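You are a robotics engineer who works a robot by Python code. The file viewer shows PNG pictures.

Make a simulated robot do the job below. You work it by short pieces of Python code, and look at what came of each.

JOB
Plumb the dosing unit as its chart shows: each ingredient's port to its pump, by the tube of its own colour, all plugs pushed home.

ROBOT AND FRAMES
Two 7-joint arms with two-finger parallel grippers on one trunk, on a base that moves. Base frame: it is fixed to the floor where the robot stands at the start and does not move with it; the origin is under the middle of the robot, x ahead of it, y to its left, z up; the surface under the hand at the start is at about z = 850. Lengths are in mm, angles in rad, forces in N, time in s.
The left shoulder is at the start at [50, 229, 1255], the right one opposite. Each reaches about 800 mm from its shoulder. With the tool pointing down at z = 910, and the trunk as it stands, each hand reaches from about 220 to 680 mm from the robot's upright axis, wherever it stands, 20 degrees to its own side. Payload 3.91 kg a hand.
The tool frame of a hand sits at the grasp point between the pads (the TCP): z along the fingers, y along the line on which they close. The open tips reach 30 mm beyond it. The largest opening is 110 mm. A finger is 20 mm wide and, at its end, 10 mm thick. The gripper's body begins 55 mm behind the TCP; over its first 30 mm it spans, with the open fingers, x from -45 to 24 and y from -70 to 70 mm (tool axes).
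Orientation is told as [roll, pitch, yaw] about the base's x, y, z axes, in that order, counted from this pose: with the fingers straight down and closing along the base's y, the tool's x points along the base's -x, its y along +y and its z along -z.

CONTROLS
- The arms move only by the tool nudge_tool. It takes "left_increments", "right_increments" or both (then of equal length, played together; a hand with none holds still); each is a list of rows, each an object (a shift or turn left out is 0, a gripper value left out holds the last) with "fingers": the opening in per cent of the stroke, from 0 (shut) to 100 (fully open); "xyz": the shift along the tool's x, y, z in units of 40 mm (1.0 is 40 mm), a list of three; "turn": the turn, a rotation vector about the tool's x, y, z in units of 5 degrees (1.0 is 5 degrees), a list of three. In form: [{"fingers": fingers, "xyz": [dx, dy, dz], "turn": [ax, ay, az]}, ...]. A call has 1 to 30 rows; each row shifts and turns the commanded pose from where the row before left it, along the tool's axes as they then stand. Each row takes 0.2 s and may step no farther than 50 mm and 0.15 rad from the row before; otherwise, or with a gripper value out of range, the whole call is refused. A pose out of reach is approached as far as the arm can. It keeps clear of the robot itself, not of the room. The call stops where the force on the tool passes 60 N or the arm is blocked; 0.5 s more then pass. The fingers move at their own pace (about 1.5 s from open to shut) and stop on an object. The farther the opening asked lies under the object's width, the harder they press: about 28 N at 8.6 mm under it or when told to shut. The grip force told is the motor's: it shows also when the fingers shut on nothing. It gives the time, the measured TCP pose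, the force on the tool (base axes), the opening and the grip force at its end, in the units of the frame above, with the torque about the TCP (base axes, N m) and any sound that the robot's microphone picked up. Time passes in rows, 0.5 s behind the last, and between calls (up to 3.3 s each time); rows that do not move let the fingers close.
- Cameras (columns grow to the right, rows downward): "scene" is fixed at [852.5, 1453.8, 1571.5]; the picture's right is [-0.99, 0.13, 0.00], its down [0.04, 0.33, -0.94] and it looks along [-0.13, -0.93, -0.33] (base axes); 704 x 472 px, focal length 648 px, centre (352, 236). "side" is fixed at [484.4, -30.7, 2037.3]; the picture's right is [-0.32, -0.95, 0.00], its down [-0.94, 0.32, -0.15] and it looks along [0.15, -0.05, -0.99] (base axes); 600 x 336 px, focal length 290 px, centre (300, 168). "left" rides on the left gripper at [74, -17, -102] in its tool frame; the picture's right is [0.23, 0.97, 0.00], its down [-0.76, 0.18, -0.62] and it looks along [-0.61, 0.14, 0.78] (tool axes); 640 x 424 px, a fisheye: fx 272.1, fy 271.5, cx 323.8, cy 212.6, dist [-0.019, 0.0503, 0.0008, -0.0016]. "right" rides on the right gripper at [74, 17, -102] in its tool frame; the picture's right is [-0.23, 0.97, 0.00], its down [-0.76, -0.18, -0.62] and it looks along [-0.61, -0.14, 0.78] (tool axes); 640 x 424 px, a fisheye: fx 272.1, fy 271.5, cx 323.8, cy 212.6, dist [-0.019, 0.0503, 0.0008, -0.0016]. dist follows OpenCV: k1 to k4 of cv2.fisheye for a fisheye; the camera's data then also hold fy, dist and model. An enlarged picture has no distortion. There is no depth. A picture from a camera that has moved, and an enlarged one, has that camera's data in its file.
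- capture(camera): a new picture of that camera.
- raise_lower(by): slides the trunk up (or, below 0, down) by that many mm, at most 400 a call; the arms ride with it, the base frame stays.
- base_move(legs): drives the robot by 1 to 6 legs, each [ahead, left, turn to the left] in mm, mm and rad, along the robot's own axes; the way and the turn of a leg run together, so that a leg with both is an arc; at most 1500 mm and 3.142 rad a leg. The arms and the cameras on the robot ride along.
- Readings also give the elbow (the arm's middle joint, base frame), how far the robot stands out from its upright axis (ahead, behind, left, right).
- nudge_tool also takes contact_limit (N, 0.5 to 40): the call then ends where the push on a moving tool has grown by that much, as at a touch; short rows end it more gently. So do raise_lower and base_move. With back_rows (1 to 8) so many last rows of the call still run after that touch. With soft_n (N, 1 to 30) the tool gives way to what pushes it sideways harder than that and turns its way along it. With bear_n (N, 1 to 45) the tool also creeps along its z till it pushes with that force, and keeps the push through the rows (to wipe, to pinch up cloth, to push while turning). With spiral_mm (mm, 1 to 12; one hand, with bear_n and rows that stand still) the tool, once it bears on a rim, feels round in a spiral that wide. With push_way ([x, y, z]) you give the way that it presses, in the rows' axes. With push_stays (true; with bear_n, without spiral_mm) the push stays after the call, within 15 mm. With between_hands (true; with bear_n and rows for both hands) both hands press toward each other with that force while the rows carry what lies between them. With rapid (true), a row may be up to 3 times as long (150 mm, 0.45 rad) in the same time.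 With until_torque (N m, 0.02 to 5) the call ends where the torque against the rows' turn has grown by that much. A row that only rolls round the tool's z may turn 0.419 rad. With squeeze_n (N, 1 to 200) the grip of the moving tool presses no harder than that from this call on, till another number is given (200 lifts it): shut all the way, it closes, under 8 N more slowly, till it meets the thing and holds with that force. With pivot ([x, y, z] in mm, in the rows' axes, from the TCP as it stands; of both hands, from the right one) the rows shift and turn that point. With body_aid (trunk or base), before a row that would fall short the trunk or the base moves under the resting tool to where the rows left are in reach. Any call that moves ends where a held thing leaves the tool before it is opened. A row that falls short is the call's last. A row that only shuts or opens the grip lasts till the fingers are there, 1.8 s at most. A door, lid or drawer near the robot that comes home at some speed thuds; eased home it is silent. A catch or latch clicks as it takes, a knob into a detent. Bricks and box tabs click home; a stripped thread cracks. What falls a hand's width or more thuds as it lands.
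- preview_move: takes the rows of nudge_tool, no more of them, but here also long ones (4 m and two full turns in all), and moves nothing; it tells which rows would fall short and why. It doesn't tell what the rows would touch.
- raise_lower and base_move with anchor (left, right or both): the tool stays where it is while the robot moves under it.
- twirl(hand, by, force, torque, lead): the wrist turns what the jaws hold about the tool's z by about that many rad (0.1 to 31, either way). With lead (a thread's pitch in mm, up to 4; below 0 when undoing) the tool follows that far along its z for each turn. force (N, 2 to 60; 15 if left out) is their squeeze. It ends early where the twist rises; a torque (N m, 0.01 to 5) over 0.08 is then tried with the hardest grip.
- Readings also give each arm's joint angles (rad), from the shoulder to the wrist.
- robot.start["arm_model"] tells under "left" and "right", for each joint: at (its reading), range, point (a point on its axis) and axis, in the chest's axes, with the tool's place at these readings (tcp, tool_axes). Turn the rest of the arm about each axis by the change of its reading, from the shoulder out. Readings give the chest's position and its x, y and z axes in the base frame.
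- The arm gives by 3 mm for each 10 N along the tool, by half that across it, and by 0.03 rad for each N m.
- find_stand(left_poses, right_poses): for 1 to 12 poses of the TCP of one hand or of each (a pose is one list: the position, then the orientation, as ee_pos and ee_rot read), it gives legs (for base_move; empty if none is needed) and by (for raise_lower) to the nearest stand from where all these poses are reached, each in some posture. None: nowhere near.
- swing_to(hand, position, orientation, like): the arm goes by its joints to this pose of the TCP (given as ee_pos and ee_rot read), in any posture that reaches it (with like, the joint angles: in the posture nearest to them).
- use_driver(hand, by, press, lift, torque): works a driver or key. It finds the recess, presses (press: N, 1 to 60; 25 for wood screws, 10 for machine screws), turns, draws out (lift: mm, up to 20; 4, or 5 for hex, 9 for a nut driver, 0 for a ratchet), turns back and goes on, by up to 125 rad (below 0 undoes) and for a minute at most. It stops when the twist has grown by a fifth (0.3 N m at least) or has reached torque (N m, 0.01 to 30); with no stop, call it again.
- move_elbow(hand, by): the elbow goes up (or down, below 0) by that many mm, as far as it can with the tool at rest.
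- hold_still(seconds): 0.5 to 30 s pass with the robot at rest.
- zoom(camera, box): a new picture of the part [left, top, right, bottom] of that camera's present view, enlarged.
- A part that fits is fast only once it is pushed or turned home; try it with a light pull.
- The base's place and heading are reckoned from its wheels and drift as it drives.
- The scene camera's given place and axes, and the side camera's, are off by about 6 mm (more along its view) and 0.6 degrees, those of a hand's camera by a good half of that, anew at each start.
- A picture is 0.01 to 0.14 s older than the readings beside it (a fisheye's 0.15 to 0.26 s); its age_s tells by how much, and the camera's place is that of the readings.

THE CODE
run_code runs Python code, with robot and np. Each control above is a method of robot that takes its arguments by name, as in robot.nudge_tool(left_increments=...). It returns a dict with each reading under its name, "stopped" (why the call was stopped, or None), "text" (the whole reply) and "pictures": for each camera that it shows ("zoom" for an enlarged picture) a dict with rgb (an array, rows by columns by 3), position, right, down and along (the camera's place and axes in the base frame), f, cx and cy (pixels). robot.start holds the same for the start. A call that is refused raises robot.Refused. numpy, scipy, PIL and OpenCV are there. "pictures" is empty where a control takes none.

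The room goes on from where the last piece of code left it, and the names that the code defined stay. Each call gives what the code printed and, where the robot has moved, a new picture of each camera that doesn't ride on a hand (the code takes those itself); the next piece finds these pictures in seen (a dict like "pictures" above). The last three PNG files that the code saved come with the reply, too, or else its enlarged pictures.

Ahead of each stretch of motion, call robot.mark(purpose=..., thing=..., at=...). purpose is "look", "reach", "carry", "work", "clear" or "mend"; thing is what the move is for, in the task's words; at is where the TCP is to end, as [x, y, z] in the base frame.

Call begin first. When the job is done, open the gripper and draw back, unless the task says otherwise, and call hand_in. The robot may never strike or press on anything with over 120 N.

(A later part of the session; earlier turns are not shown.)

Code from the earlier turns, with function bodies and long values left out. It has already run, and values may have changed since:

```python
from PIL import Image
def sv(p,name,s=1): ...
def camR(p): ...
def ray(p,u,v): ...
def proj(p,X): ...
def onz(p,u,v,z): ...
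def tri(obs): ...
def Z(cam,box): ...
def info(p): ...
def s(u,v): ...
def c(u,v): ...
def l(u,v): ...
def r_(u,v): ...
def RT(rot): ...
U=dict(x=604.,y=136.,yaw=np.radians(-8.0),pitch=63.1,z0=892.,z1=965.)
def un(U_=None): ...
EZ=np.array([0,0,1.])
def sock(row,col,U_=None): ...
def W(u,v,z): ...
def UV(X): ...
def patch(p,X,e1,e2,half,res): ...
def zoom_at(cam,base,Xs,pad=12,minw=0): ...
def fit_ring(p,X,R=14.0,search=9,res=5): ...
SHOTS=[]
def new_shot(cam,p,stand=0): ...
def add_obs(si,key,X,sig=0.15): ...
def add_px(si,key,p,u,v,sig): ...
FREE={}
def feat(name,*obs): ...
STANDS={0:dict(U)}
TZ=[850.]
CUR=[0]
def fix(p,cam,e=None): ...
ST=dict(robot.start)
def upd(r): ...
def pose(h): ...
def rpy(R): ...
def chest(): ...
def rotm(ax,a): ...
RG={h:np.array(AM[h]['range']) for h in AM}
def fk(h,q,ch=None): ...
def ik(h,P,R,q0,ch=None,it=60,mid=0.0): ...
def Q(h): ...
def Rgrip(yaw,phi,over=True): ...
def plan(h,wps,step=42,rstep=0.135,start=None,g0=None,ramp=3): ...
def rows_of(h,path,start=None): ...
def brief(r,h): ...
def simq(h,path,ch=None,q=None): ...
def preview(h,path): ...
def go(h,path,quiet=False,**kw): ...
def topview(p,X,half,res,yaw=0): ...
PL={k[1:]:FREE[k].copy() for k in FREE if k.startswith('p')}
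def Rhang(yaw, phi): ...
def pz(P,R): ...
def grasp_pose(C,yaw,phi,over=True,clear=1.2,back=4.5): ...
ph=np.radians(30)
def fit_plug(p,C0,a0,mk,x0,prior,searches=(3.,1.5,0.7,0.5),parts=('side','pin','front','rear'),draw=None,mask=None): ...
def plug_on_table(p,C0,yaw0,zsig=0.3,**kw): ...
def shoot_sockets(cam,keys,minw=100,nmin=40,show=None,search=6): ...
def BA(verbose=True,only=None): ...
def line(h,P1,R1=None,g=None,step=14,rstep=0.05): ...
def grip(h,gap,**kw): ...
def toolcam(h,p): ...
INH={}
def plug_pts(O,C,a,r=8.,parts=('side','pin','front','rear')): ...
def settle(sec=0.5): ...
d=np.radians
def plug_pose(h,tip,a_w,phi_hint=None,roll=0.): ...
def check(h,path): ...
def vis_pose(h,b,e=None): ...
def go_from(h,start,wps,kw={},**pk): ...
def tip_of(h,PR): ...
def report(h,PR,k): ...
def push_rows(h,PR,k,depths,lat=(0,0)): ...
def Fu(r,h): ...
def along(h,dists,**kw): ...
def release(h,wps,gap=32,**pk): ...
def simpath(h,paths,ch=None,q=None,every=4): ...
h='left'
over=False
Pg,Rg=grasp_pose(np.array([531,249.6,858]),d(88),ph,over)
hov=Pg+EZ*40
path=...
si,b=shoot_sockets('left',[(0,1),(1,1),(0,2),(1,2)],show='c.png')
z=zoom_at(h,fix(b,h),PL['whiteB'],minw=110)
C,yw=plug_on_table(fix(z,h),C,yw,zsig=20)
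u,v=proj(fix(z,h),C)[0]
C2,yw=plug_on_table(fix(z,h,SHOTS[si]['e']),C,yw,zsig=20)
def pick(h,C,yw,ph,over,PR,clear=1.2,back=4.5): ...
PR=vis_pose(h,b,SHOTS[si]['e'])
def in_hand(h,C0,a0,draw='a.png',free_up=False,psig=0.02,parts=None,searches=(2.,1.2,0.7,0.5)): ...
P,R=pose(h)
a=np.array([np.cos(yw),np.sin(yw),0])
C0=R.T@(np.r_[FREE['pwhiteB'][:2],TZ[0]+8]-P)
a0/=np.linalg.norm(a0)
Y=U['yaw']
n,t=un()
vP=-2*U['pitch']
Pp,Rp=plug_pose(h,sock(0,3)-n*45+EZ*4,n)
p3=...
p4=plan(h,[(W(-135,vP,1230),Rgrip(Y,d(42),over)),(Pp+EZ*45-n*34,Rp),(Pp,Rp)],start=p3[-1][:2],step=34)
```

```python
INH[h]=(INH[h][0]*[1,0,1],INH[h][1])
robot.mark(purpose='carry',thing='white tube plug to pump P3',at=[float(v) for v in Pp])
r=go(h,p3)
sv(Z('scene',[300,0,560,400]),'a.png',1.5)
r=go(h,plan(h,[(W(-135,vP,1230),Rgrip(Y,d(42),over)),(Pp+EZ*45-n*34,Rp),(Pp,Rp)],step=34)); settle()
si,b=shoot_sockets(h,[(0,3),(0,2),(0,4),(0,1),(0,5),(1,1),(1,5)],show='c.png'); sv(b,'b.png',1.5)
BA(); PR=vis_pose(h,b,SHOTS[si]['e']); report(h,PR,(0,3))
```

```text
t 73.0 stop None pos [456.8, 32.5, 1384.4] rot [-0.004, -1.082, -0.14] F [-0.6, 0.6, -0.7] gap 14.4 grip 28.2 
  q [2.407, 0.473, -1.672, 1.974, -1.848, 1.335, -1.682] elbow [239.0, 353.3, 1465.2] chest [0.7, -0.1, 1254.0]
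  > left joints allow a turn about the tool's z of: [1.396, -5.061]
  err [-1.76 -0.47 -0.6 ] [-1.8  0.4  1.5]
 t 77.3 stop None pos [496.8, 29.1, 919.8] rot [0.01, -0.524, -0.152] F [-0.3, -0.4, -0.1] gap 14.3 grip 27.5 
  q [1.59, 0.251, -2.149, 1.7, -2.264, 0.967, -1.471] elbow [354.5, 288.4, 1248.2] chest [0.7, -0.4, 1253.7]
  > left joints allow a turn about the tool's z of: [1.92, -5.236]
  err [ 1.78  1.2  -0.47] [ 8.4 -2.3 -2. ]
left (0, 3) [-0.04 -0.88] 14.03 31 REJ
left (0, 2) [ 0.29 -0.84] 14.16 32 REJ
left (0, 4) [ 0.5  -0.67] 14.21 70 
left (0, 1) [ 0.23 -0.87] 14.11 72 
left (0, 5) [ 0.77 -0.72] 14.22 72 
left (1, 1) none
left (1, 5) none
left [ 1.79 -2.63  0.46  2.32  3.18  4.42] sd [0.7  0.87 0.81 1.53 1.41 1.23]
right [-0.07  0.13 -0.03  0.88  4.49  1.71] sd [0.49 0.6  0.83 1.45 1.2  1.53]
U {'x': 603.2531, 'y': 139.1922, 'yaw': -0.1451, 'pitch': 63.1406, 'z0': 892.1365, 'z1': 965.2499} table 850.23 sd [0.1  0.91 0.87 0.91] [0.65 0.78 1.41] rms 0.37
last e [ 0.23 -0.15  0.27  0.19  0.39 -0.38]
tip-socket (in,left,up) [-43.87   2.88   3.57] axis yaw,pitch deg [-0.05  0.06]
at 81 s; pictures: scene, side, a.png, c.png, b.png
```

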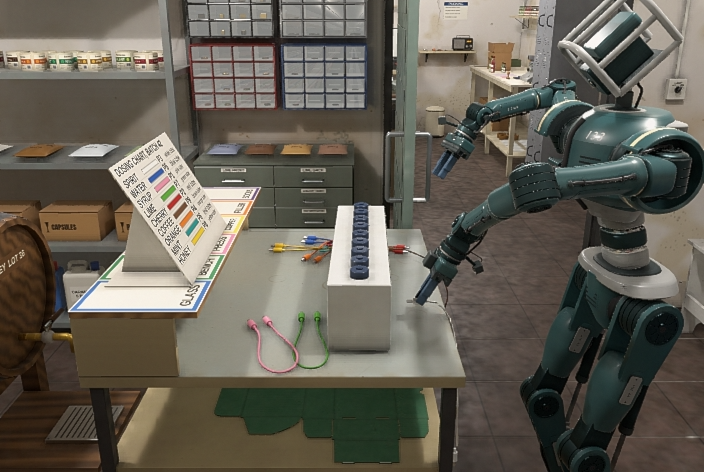

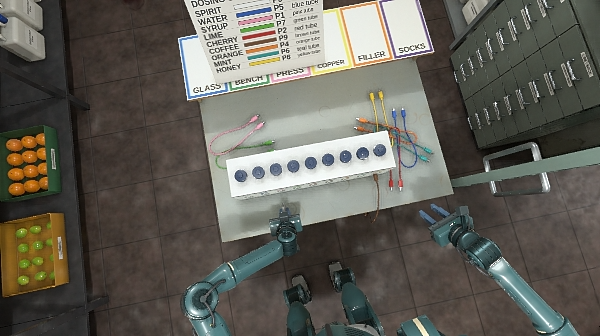

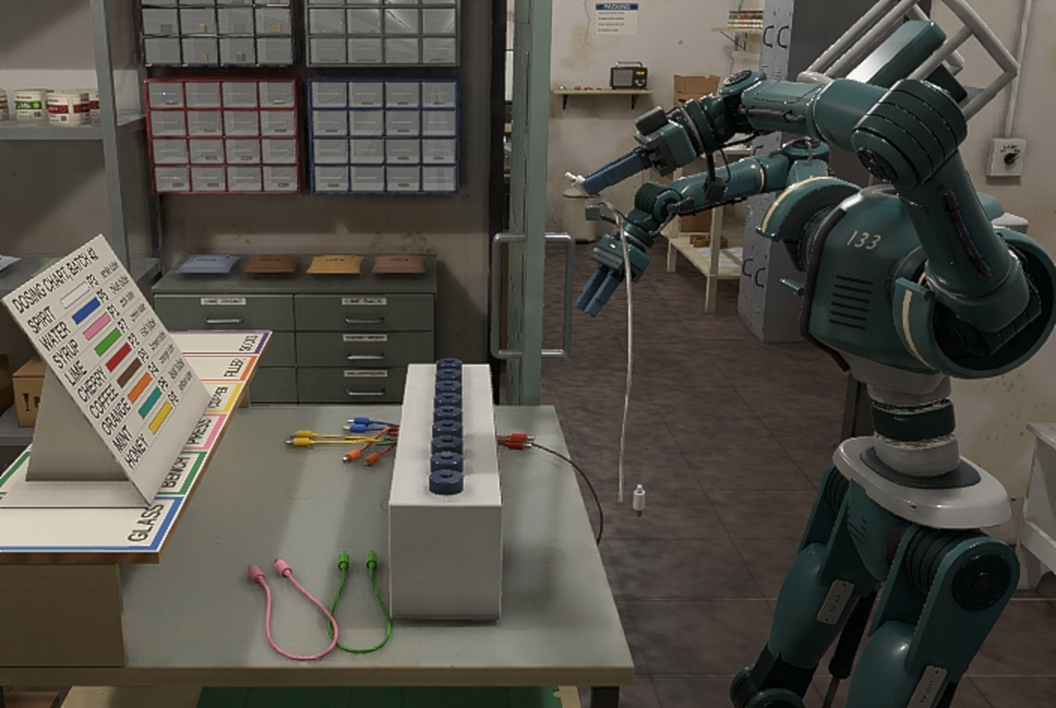

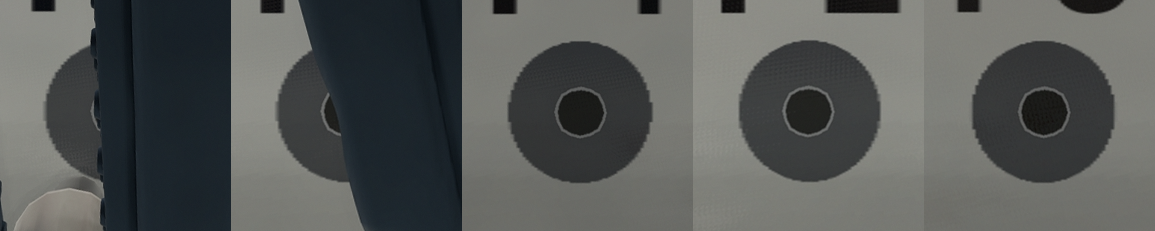

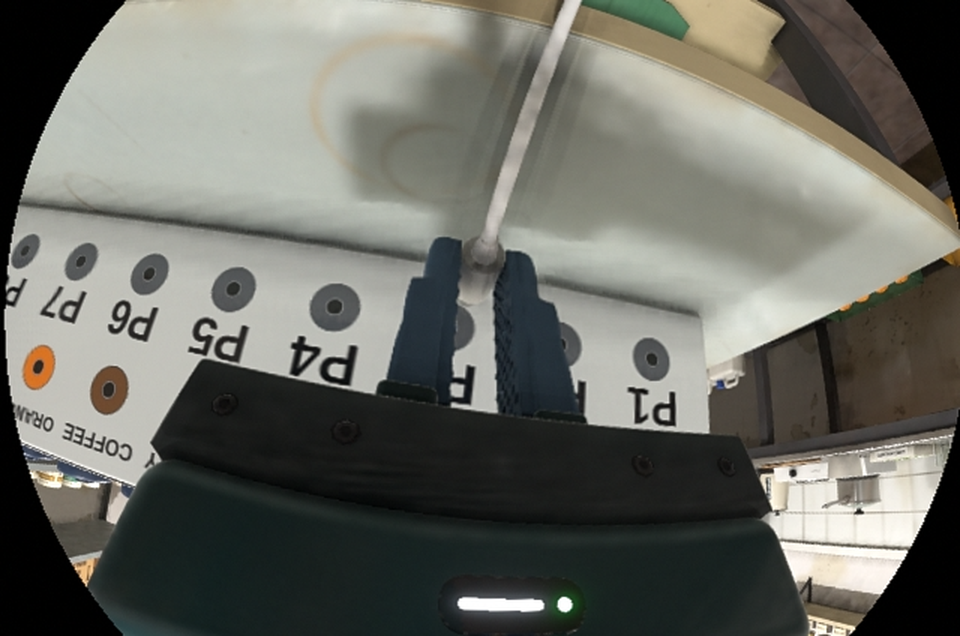

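```python
def other_check(h,PR,k,keys,draw='b.png',parts=('pin','front')):
    o='left' if h=='right' else 'right'; n,t=un()
    si2,bo=shoot_sockets(o,keys,minw=80); BA(verbose=False); e=SHOTS[si2]['e']
    zo=fix(zoom_at(o,fix(bo,o,e),sock(*k)-n*14,minw=60),o,e); Cw=PR[0]+PR[1]@INH[h][0]; aw=PR[1]@INH[h][1]
    x,_,_,ni,nt=fit_plug(zo,Cw,aw,lambda x:(Cw+EZ*x[0]+aw*x[1],aw,8.),[0.,0.],lambda x:[x[0]/5,x[1]/1.],parts=parts,searches=(2,1,0.7),draw=draw); print('by other camera: up, axial',x,ni,nt)
    u,v=proj(zo,sock(*k)-n*12)[0]*1.5; im=Image.open(draw); hw=int(zo['f']*1.5*32/np.linalg.norm(zo['position']-sock(*k))); im.crop((int(u)-hw,int(v)-hw,int(u)+hw,int(v)+hw)).resize((800,800),Image.LANCZOS).save(draw)
    return x
n,t=un()
r=go_from(h,PR,[plug_pose(h,sock(0,3)-n*5,n)],step=16,rstep=0.05,ramp=2); settle()
si,b=shoot_sockets(h,[(0,2),(0,4),(0,1),(0,5)])
BA(verbose=False); PR=vis_pose(h,b,SHOTS[si]['e']); report(h,PR,(0,3))
sv(zoom_at(h,fix(b,h),sock(0,3)-n*12,minw=110),'a.png',1.2)
other_check(h,PR,(0,3),[(0,5),(0,6),(0,8),(1,6),(1,9),(1,5)]); report(h,vis_pose(h,b,SHOTS[si]['e']),(0,3))
```

```text
t 86.0 stop None pos [534.6, 20.5, 916.9] rot [0.0, -0.525, -0.147] F [-0.4, -0.1, 0.0] gap 14.3 grip 28.4 
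  q [1.564, 0.194, -2.145, 1.515, -2.18, 0.881, -1.588] elbow [355.1, 271.1, 1242.9] chest [-0.0, 0.2, 1256.0]
  > left joints allow a turn about the tool's z of: [1.571, -5.236]
left (0, 2) [-0.37  0.13] 14.05 72 
left (0, 4) [-0.56  0.35] 14.15 70 
left (0, 1) [-0.18  0.04] 14.04 72 
left (0, 5) [-0.56  0.37] 14.17 72 
tip-socket (in,left,up) [-4.01 -0.96  0.19] axis yaw,pitch deg [-0.12  0.18]
right (0, 5) [-1.99  3.18] 14.2 72 
right (0, 6) [-1.41  3.15] 14.23 71 
right (0, 8) [-0.48  2.88] 14.16 72 
right (1, 6) [-1.31  2.36] 14.28 72 
right (1, 9) [-0.05  1.91] 14.32 72 
right (1, 5) [-1.89  2.59] 14.31 72 
by other camera: up, axial [-0.12 -1.19] 16 22
tip-socket (in,left,up) [-3.98 -0.99  0.25] axis yaw,pitch deg [-0.11  0.17]
at 95 s; pictures: scene, side, a.png, b.png
```

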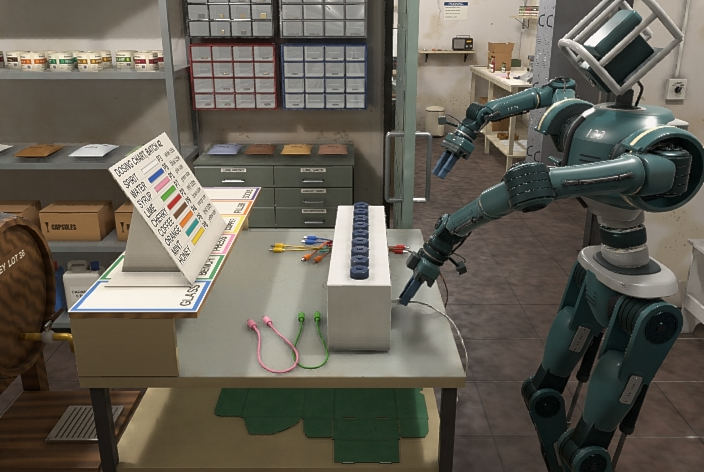

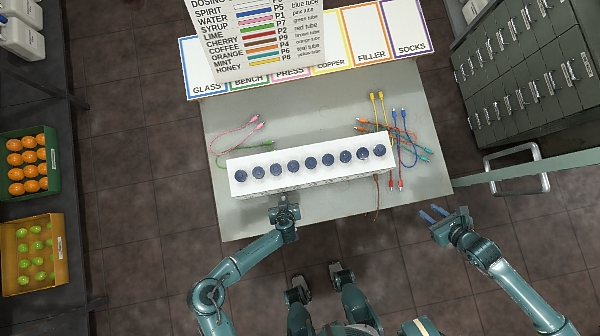

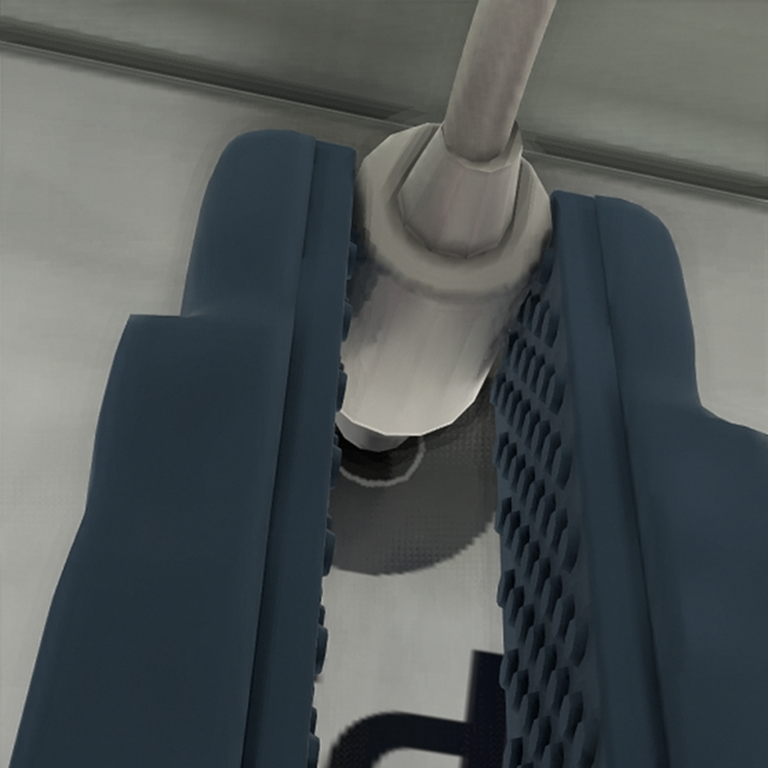

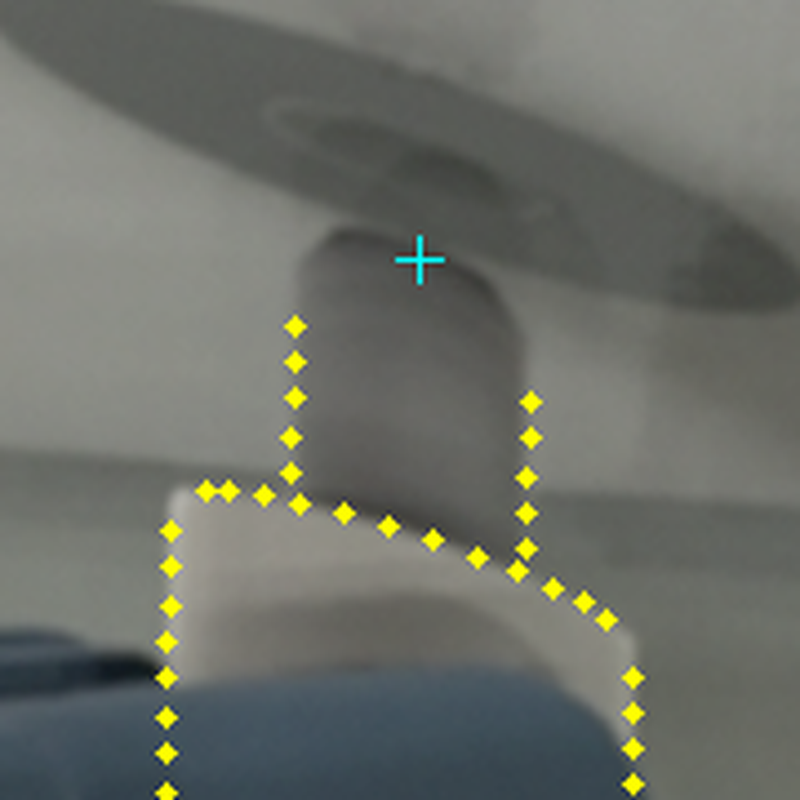

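```python
def insert(h,PR,k,ax=0.,up=0.,lat=0.):
    n,t=un(); tp,_=tip_of(h,PR); d0=(tp-sock(*k))@n+ax
    robot.mark(purpose='work',thing=NAME[0]+' plug into '+('port %d'%k[1] if k[0] else 'pump P%d'%k[1]),at=[float(v) for v in plug_pose(h,sock(*k)+n*15,n)[0]])
    ds=list(np.arange(min(d0+1.5,-2.5),-2.4,4.))+[-1.5,1.5,4.5,7.5]
    r=upd(robot.nudge_tool(**{h+'_increments':push_rows(h,PR,k,[x-ax for x in ds],lat=(lat,up))},contact_limit=6)); print('feel: stop',r['stopped'],'F',Fu(r,h)); report(h,pose(h),k)
    if r['stopped']: return False
    r=along(h,[3,3,2.5,2.5,2,1.5],contact_limit=24); report(h,pose(h),k); snap='snap' in r['text']
    if not snap: print('NO SNAP'); return False
    f=-Fu(r,h)[0]; back=0.5*f+3
    r=along(h,[-back/3]*3+[0]); report(h,pose(h),k)
    return True
NAME=['white']
ok=insert(h,PR,(0,3),ax=-1.2); print(ok)
bo=robot.capture(camera='right')['pictures']['right']; sv(zoom_at('right',fix(bo,'right'),sock(0,3)-n*14,minw=50),'a.png',1.2)
```

```text
feel: stop None F [-4.42  1.17  0.7 ]
tip-socket (in,left,up) [ 5.42 -1.84  0.48] axis yaw,pitch deg [ 0.19 -0.17]
 t 97.4 stop None pos [555.1, 17.3, 916.1] rot [-0.004, -0.512, -0.139] F [-11.9, 3.0, 1.6] gap 14.3 grip 28.6 
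  q [1.55, 0.168, -2.133, 1.405, -2.098, 0.846, -1.689] elbow [357.1, 263.6, 1239.3] chest [-2.1, -0.0, 1255.7]
  > left joints allow a turn about the tool's z of: [1.396, -5.411]
  > heard: snap
  F(in,left,up) [-12.21   1.25   1.6 ] T [0.06, 0.26, 0.04]
tip-socket (in,left,up) [15.87 -1.36 -0.69] axis yaw,pitch deg [ 0.22 -0.63]
 t 98.3 stop None pos [554.7, 17.5, 915.9] rot [-0.009, -0.527, -0.14] F [3.6, -1.8, -2.2] gap 14.3 grip 28.3 
  q [1.552, 0.176, -2.136, 1.429, -2.138, 0.848, -1.655] elbow [357.1, 265.9, 1239.0] chest [0.1, -0.4, 1257.7]
  > left joints allow a turn about the tool's z of: [1.571, -5.411]
  F(in,left,up) [ 3.82 -1.26 -2.2 ] T [-0.03, 0.0, -0.04]
tip-socket (in,left,up) [15.82 -1.48 -0.2 ] axis yaw,pitch deg [0.02 0.23]
True
at 98 s; pictures: scene, side, a.png
```

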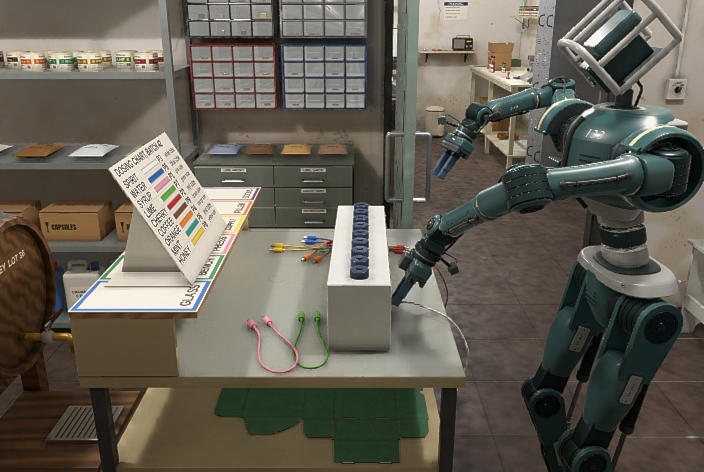

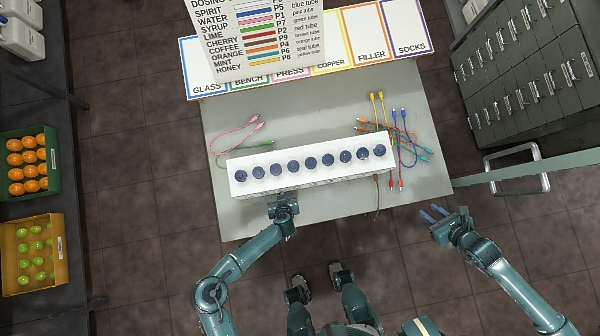

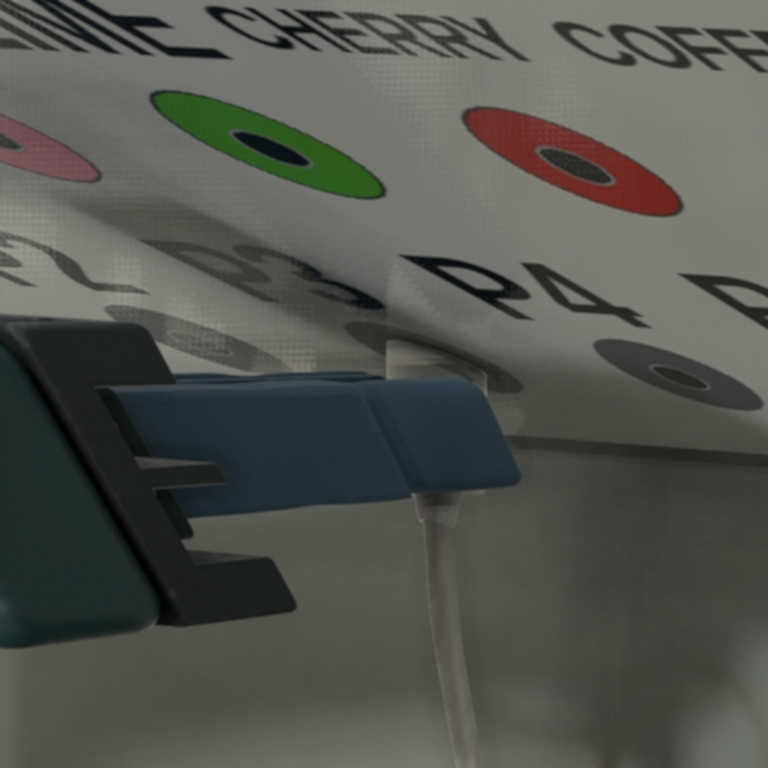

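```python
Sf=fix(robot.capture(camera='side')['pictures']['side'],'side'); Cf=fix(robot.capture(camera='scene')['pictures']['scene'],'scene')
for nm,a_,b_ in [('boardL',(187,98),(198,312)),('boardR',(435,52),(261,188))]:
    X,e=tri([(Sf,*a_),(Cf,*b_)]); print(nm,X,UV(X),e)
print('feet',onz(Sf,297,275,50),onz(Sf,334,261,50)); print('door',UV(np.array([[375,-715,0],[298,-770,0],[442,-797,0.]])))
BOX=dict(unit=((0,138),(-551,45),(850,1011)),caps=((45,92),(-528,23),(1011,1034)),table=((-153,700),(-818,147),(820,850)),shelves=((-135,700),(-800,130),(0,820)),board=((385,700),(-820,170),(960,1000)),chart=((440,700),(-380,110),(1000,1350)),door=((-128,-75),(-1700,-875),(0,2100)),handle=((-185,-15),(-975,-925),(900,1175)))
def body_pts(h,pts,P,R):
    L=[]
    for a_,b_,r_1,nm in((pts[1],pts[3],50,'upper'),(pts[3],pts[5],42,'fore'),(pts[5],P-R[:,2]*105,38,'wrist')):
        for s_ in np.linspace(0,1,9): L.append((a_+(b_-a_)*s_,r_1,nm))
    L.append((pts[3],58,'elbow'));L.append((pts[5],50,'wrist'))
    for x in(-22,22):
        for y in(-58,-29,0,29,58):
            for z_ in(-55,-100): L.append((P+R@[x,y,z_],0,'body'))
    for y in(-20,20):
        for z_ in(-58,-98): L.append((P+R@[-45,y,z_],0,'box'))
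    L.append((P+R@[81,19 if h=='right' else -19,-111],20,'cam'))
    for x in(-10,10):
        for y,z_ in((-26,30),(26,30),(-32,0),(32,0),(-32,-50),(32,-50)): L.append((P+R@[x,y,z_],0,'finger'))
    return L
def clear(h,pts,P,R):
    L=body_pts(h,pts,P,R); X=UV(np.array([l[0] for l in L])); rr=np.array([l[1] for l in L]); out={}
    for k,bx in BOX.items():
        lo,hi=np.array(bx).T; dd=np.linalg.norm(np.maximum(np.maximum(lo-X,X-hi),0),axis=1)-rr
        for l,v in zip(L,dd): out[(l[2],k)]=min(out.get((l[2],k),1e9),v)
    return out
def simpath(h,paths,ch=None,q=None,lim=45):
    q=Q(h) if q is None else q
    for nm,path in paths:
        o=simq(h,path,ch,q); q=o[-1][0]; qs=np.array([x[0] for x in o]); el=np.array([x[3][3] for x in o]); cl={}
        for x,p_ in zip(o,path):
            for k,v in clear(h,x[3],p_[0],p_[1]).items(): cl[k]=min(cl.get(k,1e9),v)
        mg=np.minimum(qs-RG[h][:,0],RG[h][:,1]-qs).min(0)
        print(nm,len(path),'maxerr %.1f'%max(x[1] for x in o),'end q',q,'margin',mg,'end elbow',el[-1].round(),'\n    near:',{'%s-%s'%k:int(v) for k,v in sorted(cl.items(),key=lambda kv:kv[1]) if v<lim})
    return q
def Rz(a): return rotm(EZ,a)
def base(): 
    x,y,a=ST['robot x, y, heading']; return np.array([x,y,0]),a
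def ch_at(x,y,a,z=None): return np.array([x,y,z or chest()[0][2]]),Rz(a)
def to_now(P,R,x,y,a):
    b0,a0_=base(); M=Rz(a0_-a); return b0+M@(P-[x,y,0]),M@R
def to_then(P,R,x,y,a):
    b0,a0_=base(); M=Rz(a-a0_); return np.array([x,y,0])+M@(P-b0),M@R
h='left'; S1=(185,0,-0.25); ph2=d(25)
Pg,Rg=grasp_pose(PL['pinkB'],d(-70),ph2); hov=Pg+EZ*40
up1=to_now(Pg+[-45,10,235],Rg,*S1); print(up1[0])
P,R=pose(h)
p1=release(h,[(P+[-55,35,170],Rz(0.5)@Rgrip(Y,d(15),False)),up1],step=40)
q=simpath(h,[('out',p1)]); check(h,p1)
p2=plan(h,[(hov+[-8,0,70],Rg),(hov,Rg),(Pg,Rg)],start=to_then(*up1,*S1))
p3=plan(h,[(Pg+[-8,14,90],Rg),(np.array([850,90,1170.]),Rgrip(d(-55),d(45))),(np.array([830,150,1378.]),Rgrip(d(-35),d(66)))],start=(Pg,Rg))
q=simpath(h,[('down',p2),('lift',p3)],ch_at(*S1),q)
```

```text
boardL [1019.29  237.41 1000.07] [ 397.5   157.   1000.07] [5.7, 5.7]
boardR [ 895.61 -724.52  996.59] [ 413.97 -812.71  996.59] [0.5, 0.5]
feet [104.65 124.98  50.  ] [ 109.44 -135.77   50.  ]
door [[-102.56 -878.44    0.  ]
 [-170.82 -943.97    0.  ]
 [ -24.43 -949.91    0.  ]]
[ 617.64  194.65 1117.69]
out 24 maxerr 0.0 end q [ 1.59  0.66 -1.5   1.21 -1.4   1.26 -0.44] margin [1.2  0.62 0.57 0.83 0.61 0.56 1.23] end elbow [ 308.  402. 1265.] 
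    near: {'finger-unit': 5, 'box-unit': 19, 'finger-table': 34, 'body-unit': 38, 'wrist-unit': 44}
preview 24 rows: every row is in reach
down 8 maxerr 0.0 end q [ 1.19  0.26 -1.39  0.43 -1.43  0.99 -0.96] margin [1.4  0.67 1.07 0.4  1.41 0.77 2.04] end elbow [ 580.  199. 1148.] 
    near: {'finger-table': 1, 'fore-caps': 27, 'finger-shelves': 31, 'fore-unit': 36}
lift 15 maxerr 0.0 end q [ 1.76  1.09 -1.18  1.64 -1.7   1.    0.25] margin [1.21 0.72 1.15 0.5  1.17 0.93 2.11] end elbow [ 507.  429. 1295.] 
    near: {'finger-table': 14, 'fore-caps': 36, 'finger-shelves': 44}
at 100 s; pictures: scene, side
```

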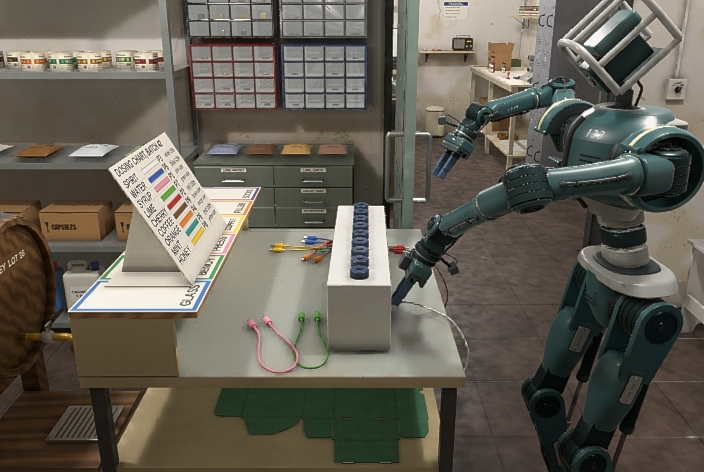

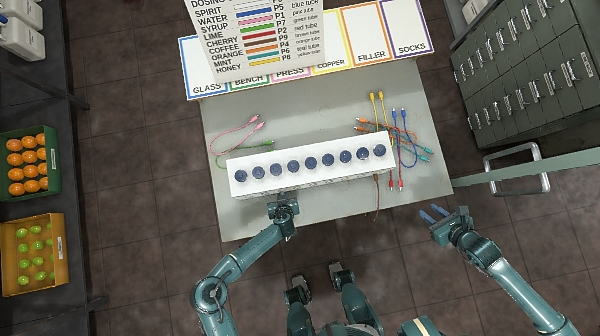

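```python
def base_to(x,y,a,**kw):
    b0,a0_=base(); dv=Rz(-a0_)@(np.array([x,y,0])-b0); th=a-a0_
    M=np.eye(2) if abs(th)<1e-3 else np.array([[np.sin(th),-(1-np.cos(th))],[1-np.cos(th),np.sin(th)]])/th
    leg=np.linalg.solve(M,dv[:2]); r=upd(robot.base_move(legs=[[float(leg[0]),float(leg[1]),float(th)]],**kw))
    print('base',r['robot x, y, heading'],'stop',r['stopped'],'t',r['time_s'],'stands out',r['stands out'],'L',r['left_ee_pos'],'R',r['right_ee_pos'])
    known=('time_s','left_','right_','trunk travel','robot x','stands out','chest ')
    for ln in r['text'].split('\n'):
        if not ln.startswith(known) and 'joints allow' not in ln: print('  >',ln)
    k=max(STANDS)+1; STANDS[k]=dict(U); STANDS[k]['prior']=[U['x'],U['y'],U['yaw']*1000]; CUR[0]=k
    return r
def w2c(X):
    """a point of the start's frame in the present (reckoned) base frame"""
    u0=STANDS[0]; da=U['yaw']-u0['yaw']; return np.array([U['x'],U['y'],0])+Rz(da)@(np.array(X)-[u0['x'],u0['y'],0])
S1=(205,0,-0.25)
up1=to_now(Pg+[-30,10,235],Rg,*S1)
p1=release(h,[(P+[-55,35,170],Rz(0.5)@Rgrip(Y,d(15),False)),up1],step=40)
if check(h,p1):
    robot.mark(purpose='clear',thing='white plug in pump P3',at=[float(v) for v in up1[0]])
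    r=go(h,p1)
    robot.mark(purpose='reach',thing='pink tube plug',at=[float(v) for v in Pg])
    base_to(*S1); settle()
    b=robot.capture(camera='left')['pictures']['left']; sv(b,'a.png',1.5)
    br=robot.capture(camera='right')['pictures']['right']; sv(br,'b.png',1.5)
```

```text
preview 24 rows: every row is in reach
 t 105.8 stop None pos [609.8, 194.4, 1119.0] rot [0.003, 0.432, 2.17] F [-0.4, 0.5, 0.6] gap 32.1 grip 0.0 
  q [1.763, 0.663, -1.784, 1.25, -1.213, 1.138, -0.45] elbow [304.2, 403.9, 1302.5] chest [0.0, 0.3, 1255.9]
  > left joints allow a turn about the tool's z of: [2.443, -3.665]
  err [-3.    0.97  1.31] [2.  4.7 0.9]
base [146.9, 4.4, -0.176] stop stopped in leg 1: the robot was blocked (the scanner: something stands in the base's way); the commanded pose is now the measured one t 111.8 stands out [659.0, 295.0, 472.0, 578.0] L [780.5, 88.5, 1119.1] R [411.0, -469.0, 1122.2]
  > stops so far: 1
  > stopped in leg 1: the robot was blocked (the scanner: something stands in the base's way); the commanded pose is now the measured one
at 112 s; pictures: scene, side, a.png, b.png
```

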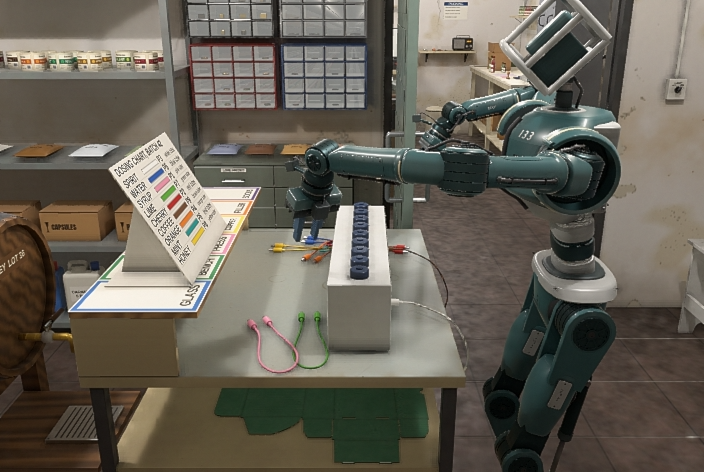

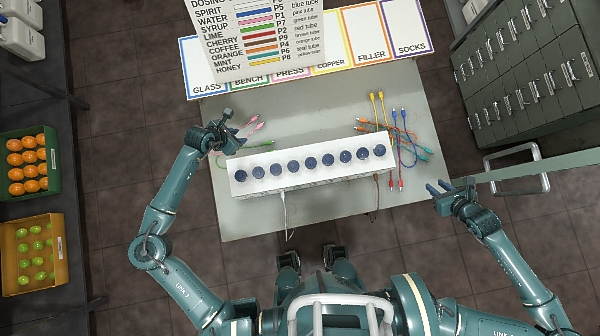

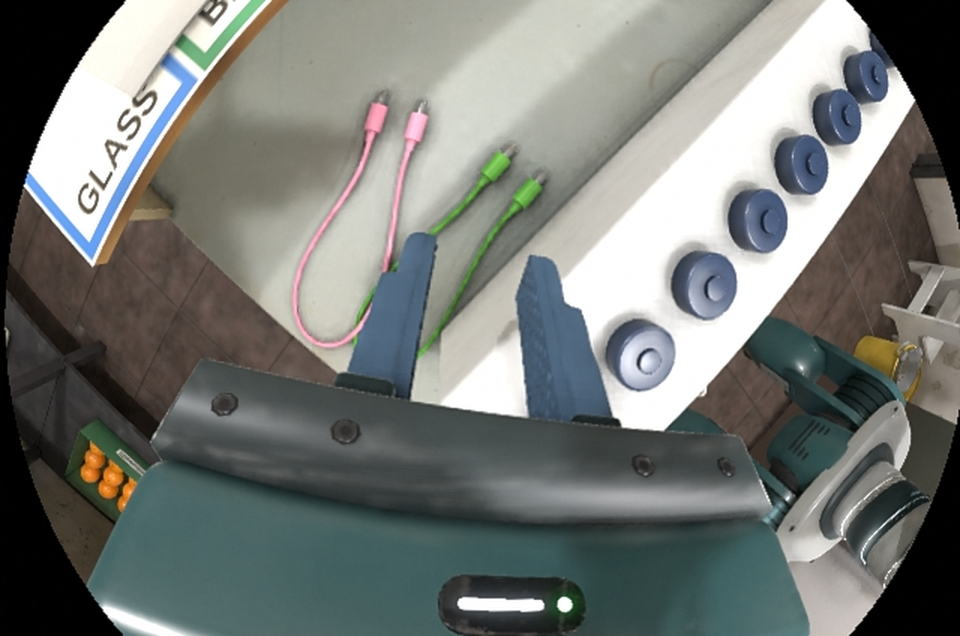

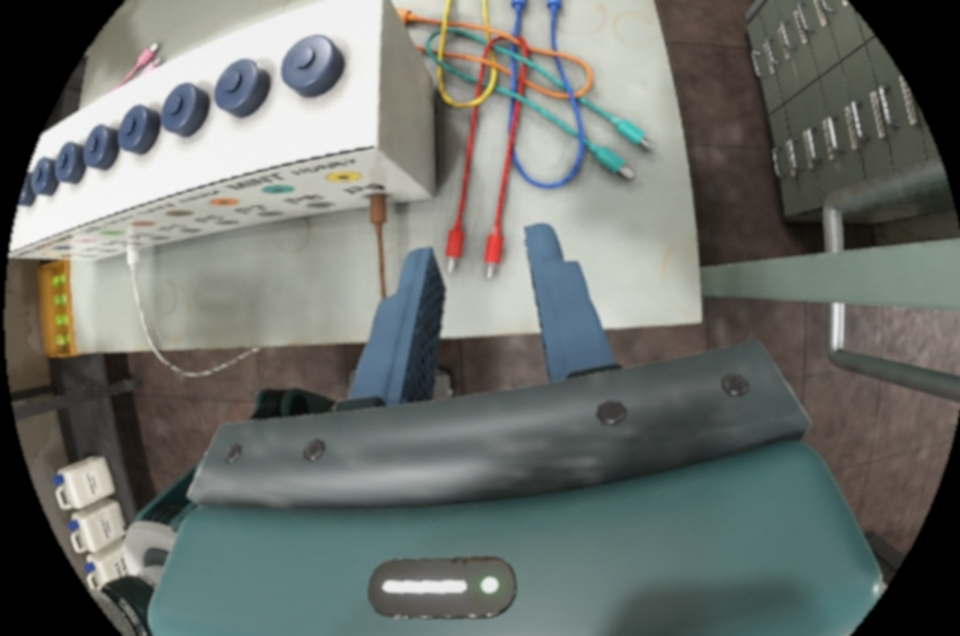

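```python
b0,a0_=base(); S1=(b0[0]-3,b0[1],-0.56)
Pg,Rg=grasp_pose(PL['pinkB'],d(-70),ph2); hov=Pg+EZ*40; P,R=pose(h)
q=ik(h,P,R,Q(h),ch_at(*S1),mid=0.1)[0]
p2=plan(h,[(hov+[-12,8,80],Rg),(hov,Rg),(Pg,Rg)])
q=simpath(h,[('down',p2)],ch_at(*S1),q)
r=base_to(*S1,anchor='left'); brief(r,h); settle()
si,b=shoot_sockets('right',[(0,8),(0,7),(0,6),(1,9),(1,8),(1,7),(1,6),(1,5),(0,5),(0,4),(0,2),(0,1)],search=14,minw=80,show='c.png'); sv(b,'b.png',1.5)
```

```text
down 9 maxerr 0.0 end q [ 1.1   0.77 -1.34  0.76 -1.4   0.94 -0.84] margin [1.39 1.17 1.08 0.73 1.42 0.76 2.16] end elbow [ 595.  230. 1151.] 
    near: {'finger-table': 1, 'finger-shelves': 31, 'fore-caps': 32, 'fore-unit': 38}
base [146.7, 2.9, -0.553] stop None t 118.5 stands out [544.0, 295.0, 584.0, 578.0] L [780.5, 91.0, 1120.0] R [214.1, -533.3, 1120.4]
  > stops so far: 1
 t 118.5 stop None pos [780.5, 91.0, 1120.0] rot [0.003, 0.432, 2.0] F [0.3, -0.3, 0.0] gap 32.1 grip 0.1 
  q [1.864, 1.337, -1.813, 1.651, -1.372, 1.194, -0.304] elbow [537.8, 376.7, 1277.3] chest [144.2, 3.7, 1256.7]
  > stops so far: 1
right (0, 8) [ 0.82 -0.6 ] 13.99 72 
right (0, 7) [ 1.09 -0.63] 14.05 72 
right (0, 6) [ 1.2  -0.56] 14.04 71 
right (1, 9) [ 0.7  -0.46] 14.24 72 
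right (1, 8) [ 0.81 -0.44] 14.11 72 
right (1, 7) [ 1.04 -0.39] 14.29 72 
right (1, 6) [ 1.15 -0.36] 14.11 72 
right (1, 5) [ 1.03 -0.19] 14.08 68 
right (0, 5) [ 1.16 -0.37] 14.01 72 
right (0, 4) [ 1.11 -0.34] 14.04 72 
right (0, 2) [-0.62  0.96] 13.94 33 REJ
right (0, 1) [0.18 1.07] 13.76 21 REJ
at 119 s; pictures: scene, side, b.png
```

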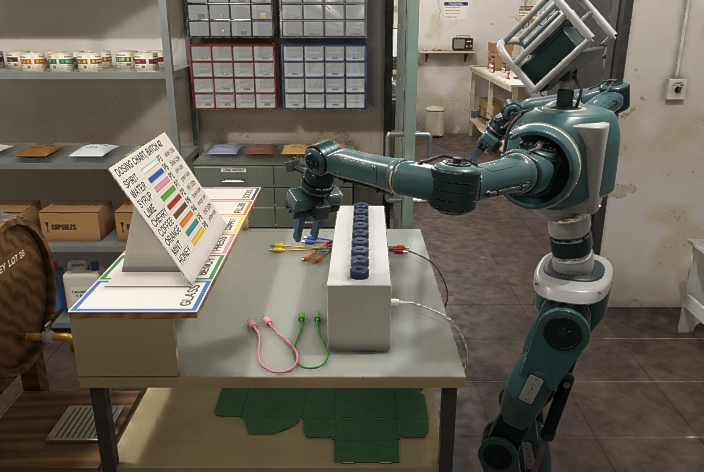

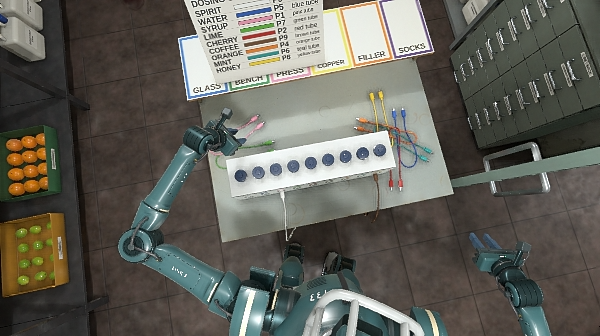

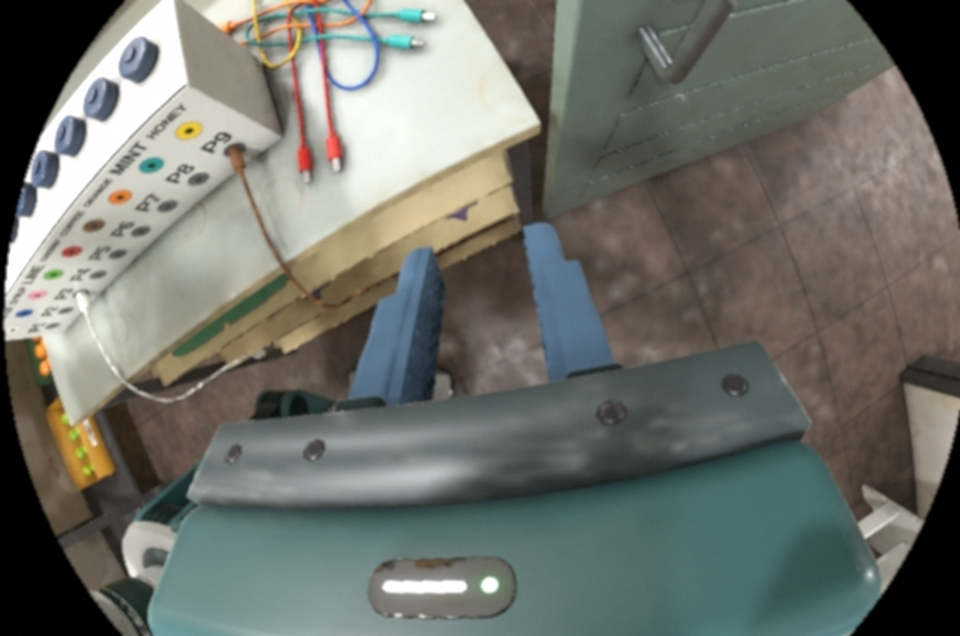

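```python
BA(verbose=False); print(U)
def look_plug(h,C,yaw,minw=100,zsig=0.05,draw='a.png',searches=(4,2,1,0.6)):
    b=robot.capture(camera=h)['pictures'][h]; z=zoom_at(h,fix(b,h),C,minw=minw)
    C,yw=plug_on_table(fix(z,h),C,yaw,zsig=zsig,draw=draw,searches=searches); return C,yw,vis_pose(h,b)
C,yw,PR=look_plug(h,w2c(PL['pinkB']),d(-70),minw=70,draw='b.png')
Pg,Rg=grasp_pose(C,yw,ph2); hov=Pg+EZ*35
path=plan(h,[(hov+[-12,8,80],Rg),(hov,Rg)])
if check(h,path):
    r=go(h,path); settle()
    C,yw,PR=look_plug(h,C,yw)
```

```text
{'x': np.float64(603.7034181224453), 'y': np.float64(139.31597048444607), 'yaw': np.float64(-0.14408651414908263), 'pitch': np.float64(63.17545808142691), 'z0': np.float64(891.937706425857), 'z1': np.float64(965.1037355554214)}
plug [880.24  16.94 858.07] yaw -69.7 inl 56 / 56
preview 8 rows: every row is in reach
 t 121.1 stop None pos [876.5, 28.1, 917.0] rot [-0.001, 0.434, 1.925] F [-0.3, -0.5, -0.8] gap 32.1 grip 0.0 
  q [1.321, 0.824, -1.744, 0.853, -1.127, 0.866, -0.815] elbow [604.5, 239.2, 1200.1] chest [144.2, 3.8, 1256.7]
  > left joints allow a turn about the tool's z of: [2.094, -4.014]
  > stops so far: 1
  err [ 0.84 -1.26 -0.7 ] [ 2.5 -0.   1. ]
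plug [880.29  16.4  858.07] yaw -69.8 inl 56 / 56
at 122 s; pictures: scene, side, b.png, a.png
```

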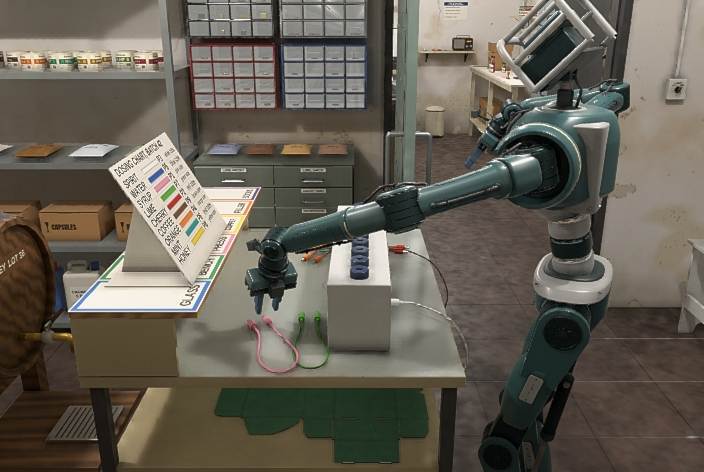

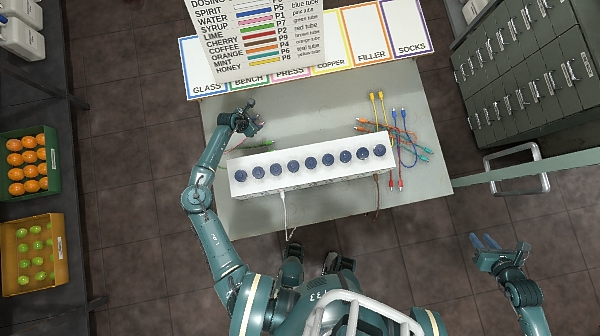

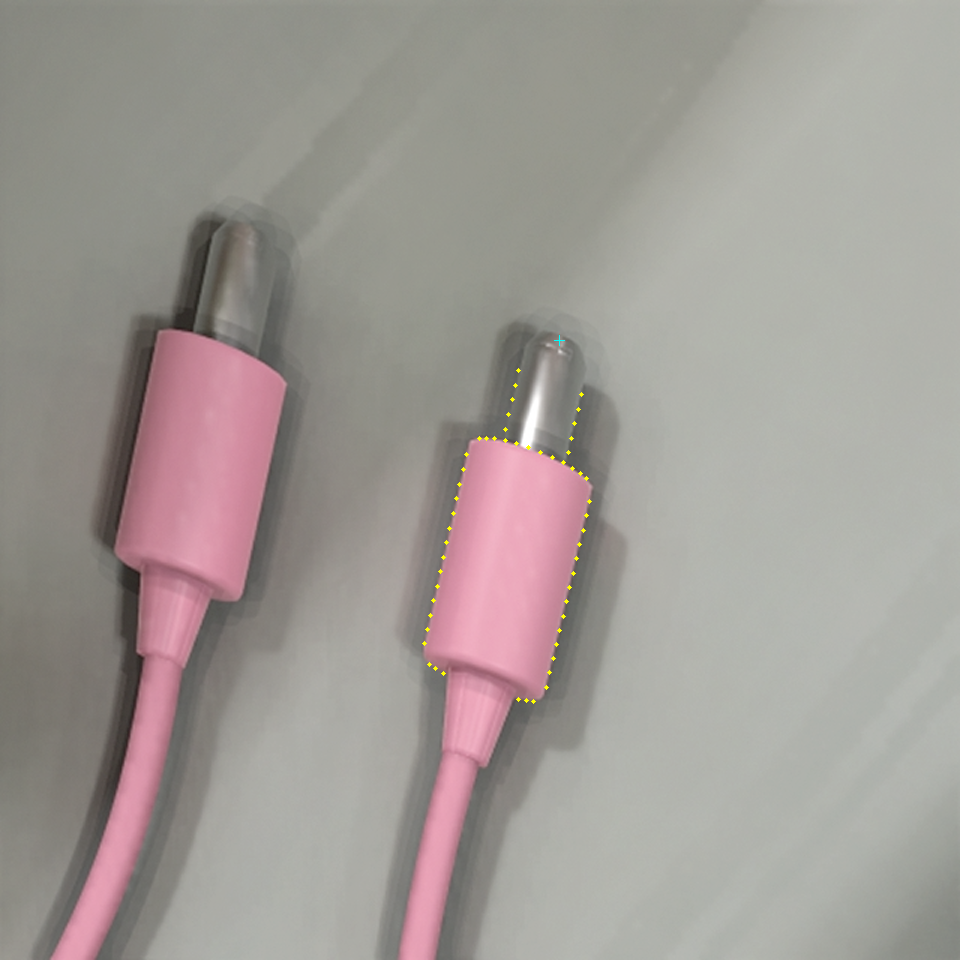

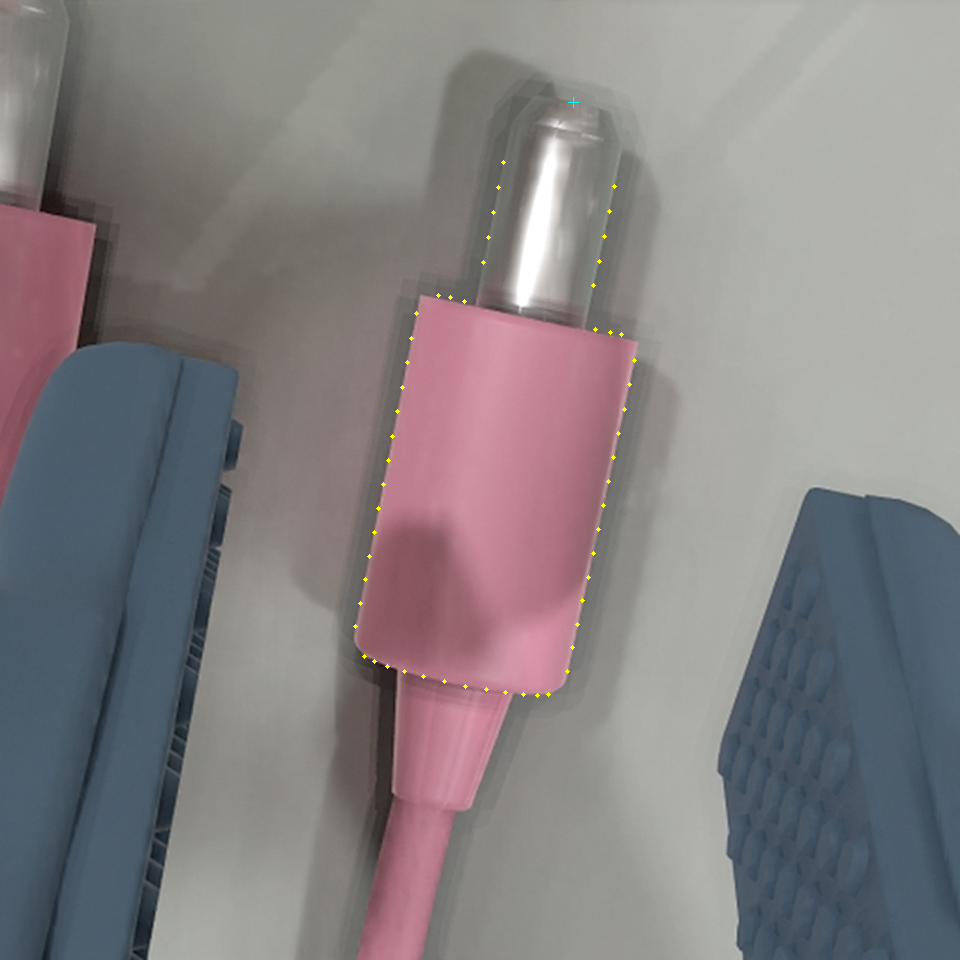

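```python
pick(h,C,yw,ph2,True,PR)
P,R=pose(h)
p3=plan(h,[(P+[-4,12,90],R),(np.array([885,95,1170.]),Rgrip(d(-62),d(43))),(np.array([885,140,1340.]),Rgrip(d(-52),d(60))),(np.array([875,165,1395.]),Rgrip(d(-48),d(63)))],step=32,ramp=4)
simpath(h,[('lift',p3)]); check(h,p3)
```

```text
t 123.3 stop None pos [873.1, 28.7, 882.3] rot [0.006, 0.442, 1.928] F [-0.3, 0.4, 0.0] gap 32.1 grip 0.1 
  q [1.236, 0.775, -1.71, 0.768, -1.089, 0.824, -0.888] elbow [602.9, 227.2, 1175.6] chest [144.3, 3.7, 1256.7]
  > left joints allow a turn about the tool's z of: [2.094, -4.189]
  > stops so far: 1
 t 124.0 stop None pos [873.2, 29.2, 882.5] rot [0.006, 0.442, 1.928] F [-0.3, -0.4, -0.2] gap 14.5 grip 27.8 
  q [1.236, 0.775, -1.71, 0.768, -1.089, 0.826, -0.888] elbow [602.9, 227.2, 1175.6] chest [144.3, 3.8, 1256.7]
  > left joints allow a turn about the tool's z of: [2.094, -4.189]
  > stops so far: 1
  vs plan [-2.53  0.38 -0.2 ]
in hand [ 2.17 -0.16 28.03] [0.9  0.   0.43] d(ax,lat,down) [-0.52 -0.16 -0.  ] pitch,yaw deg [0.   0.18] inl 34 / 62
lift 20 maxerr 0.0 end q [ 1.81  1.29 -1.07  1.23 -1.4   1.23 -0.32] margin [1.16 1.21 0.94 0.78 1.46 0.77 2.16] end elbow [ 544.  371. 1290.] 
    near: {'finger-table': 8, 'finger-shelves': 38}
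preview 20 rows: every row is in reach
at 124 s; pictures: scene, side, a.png
```

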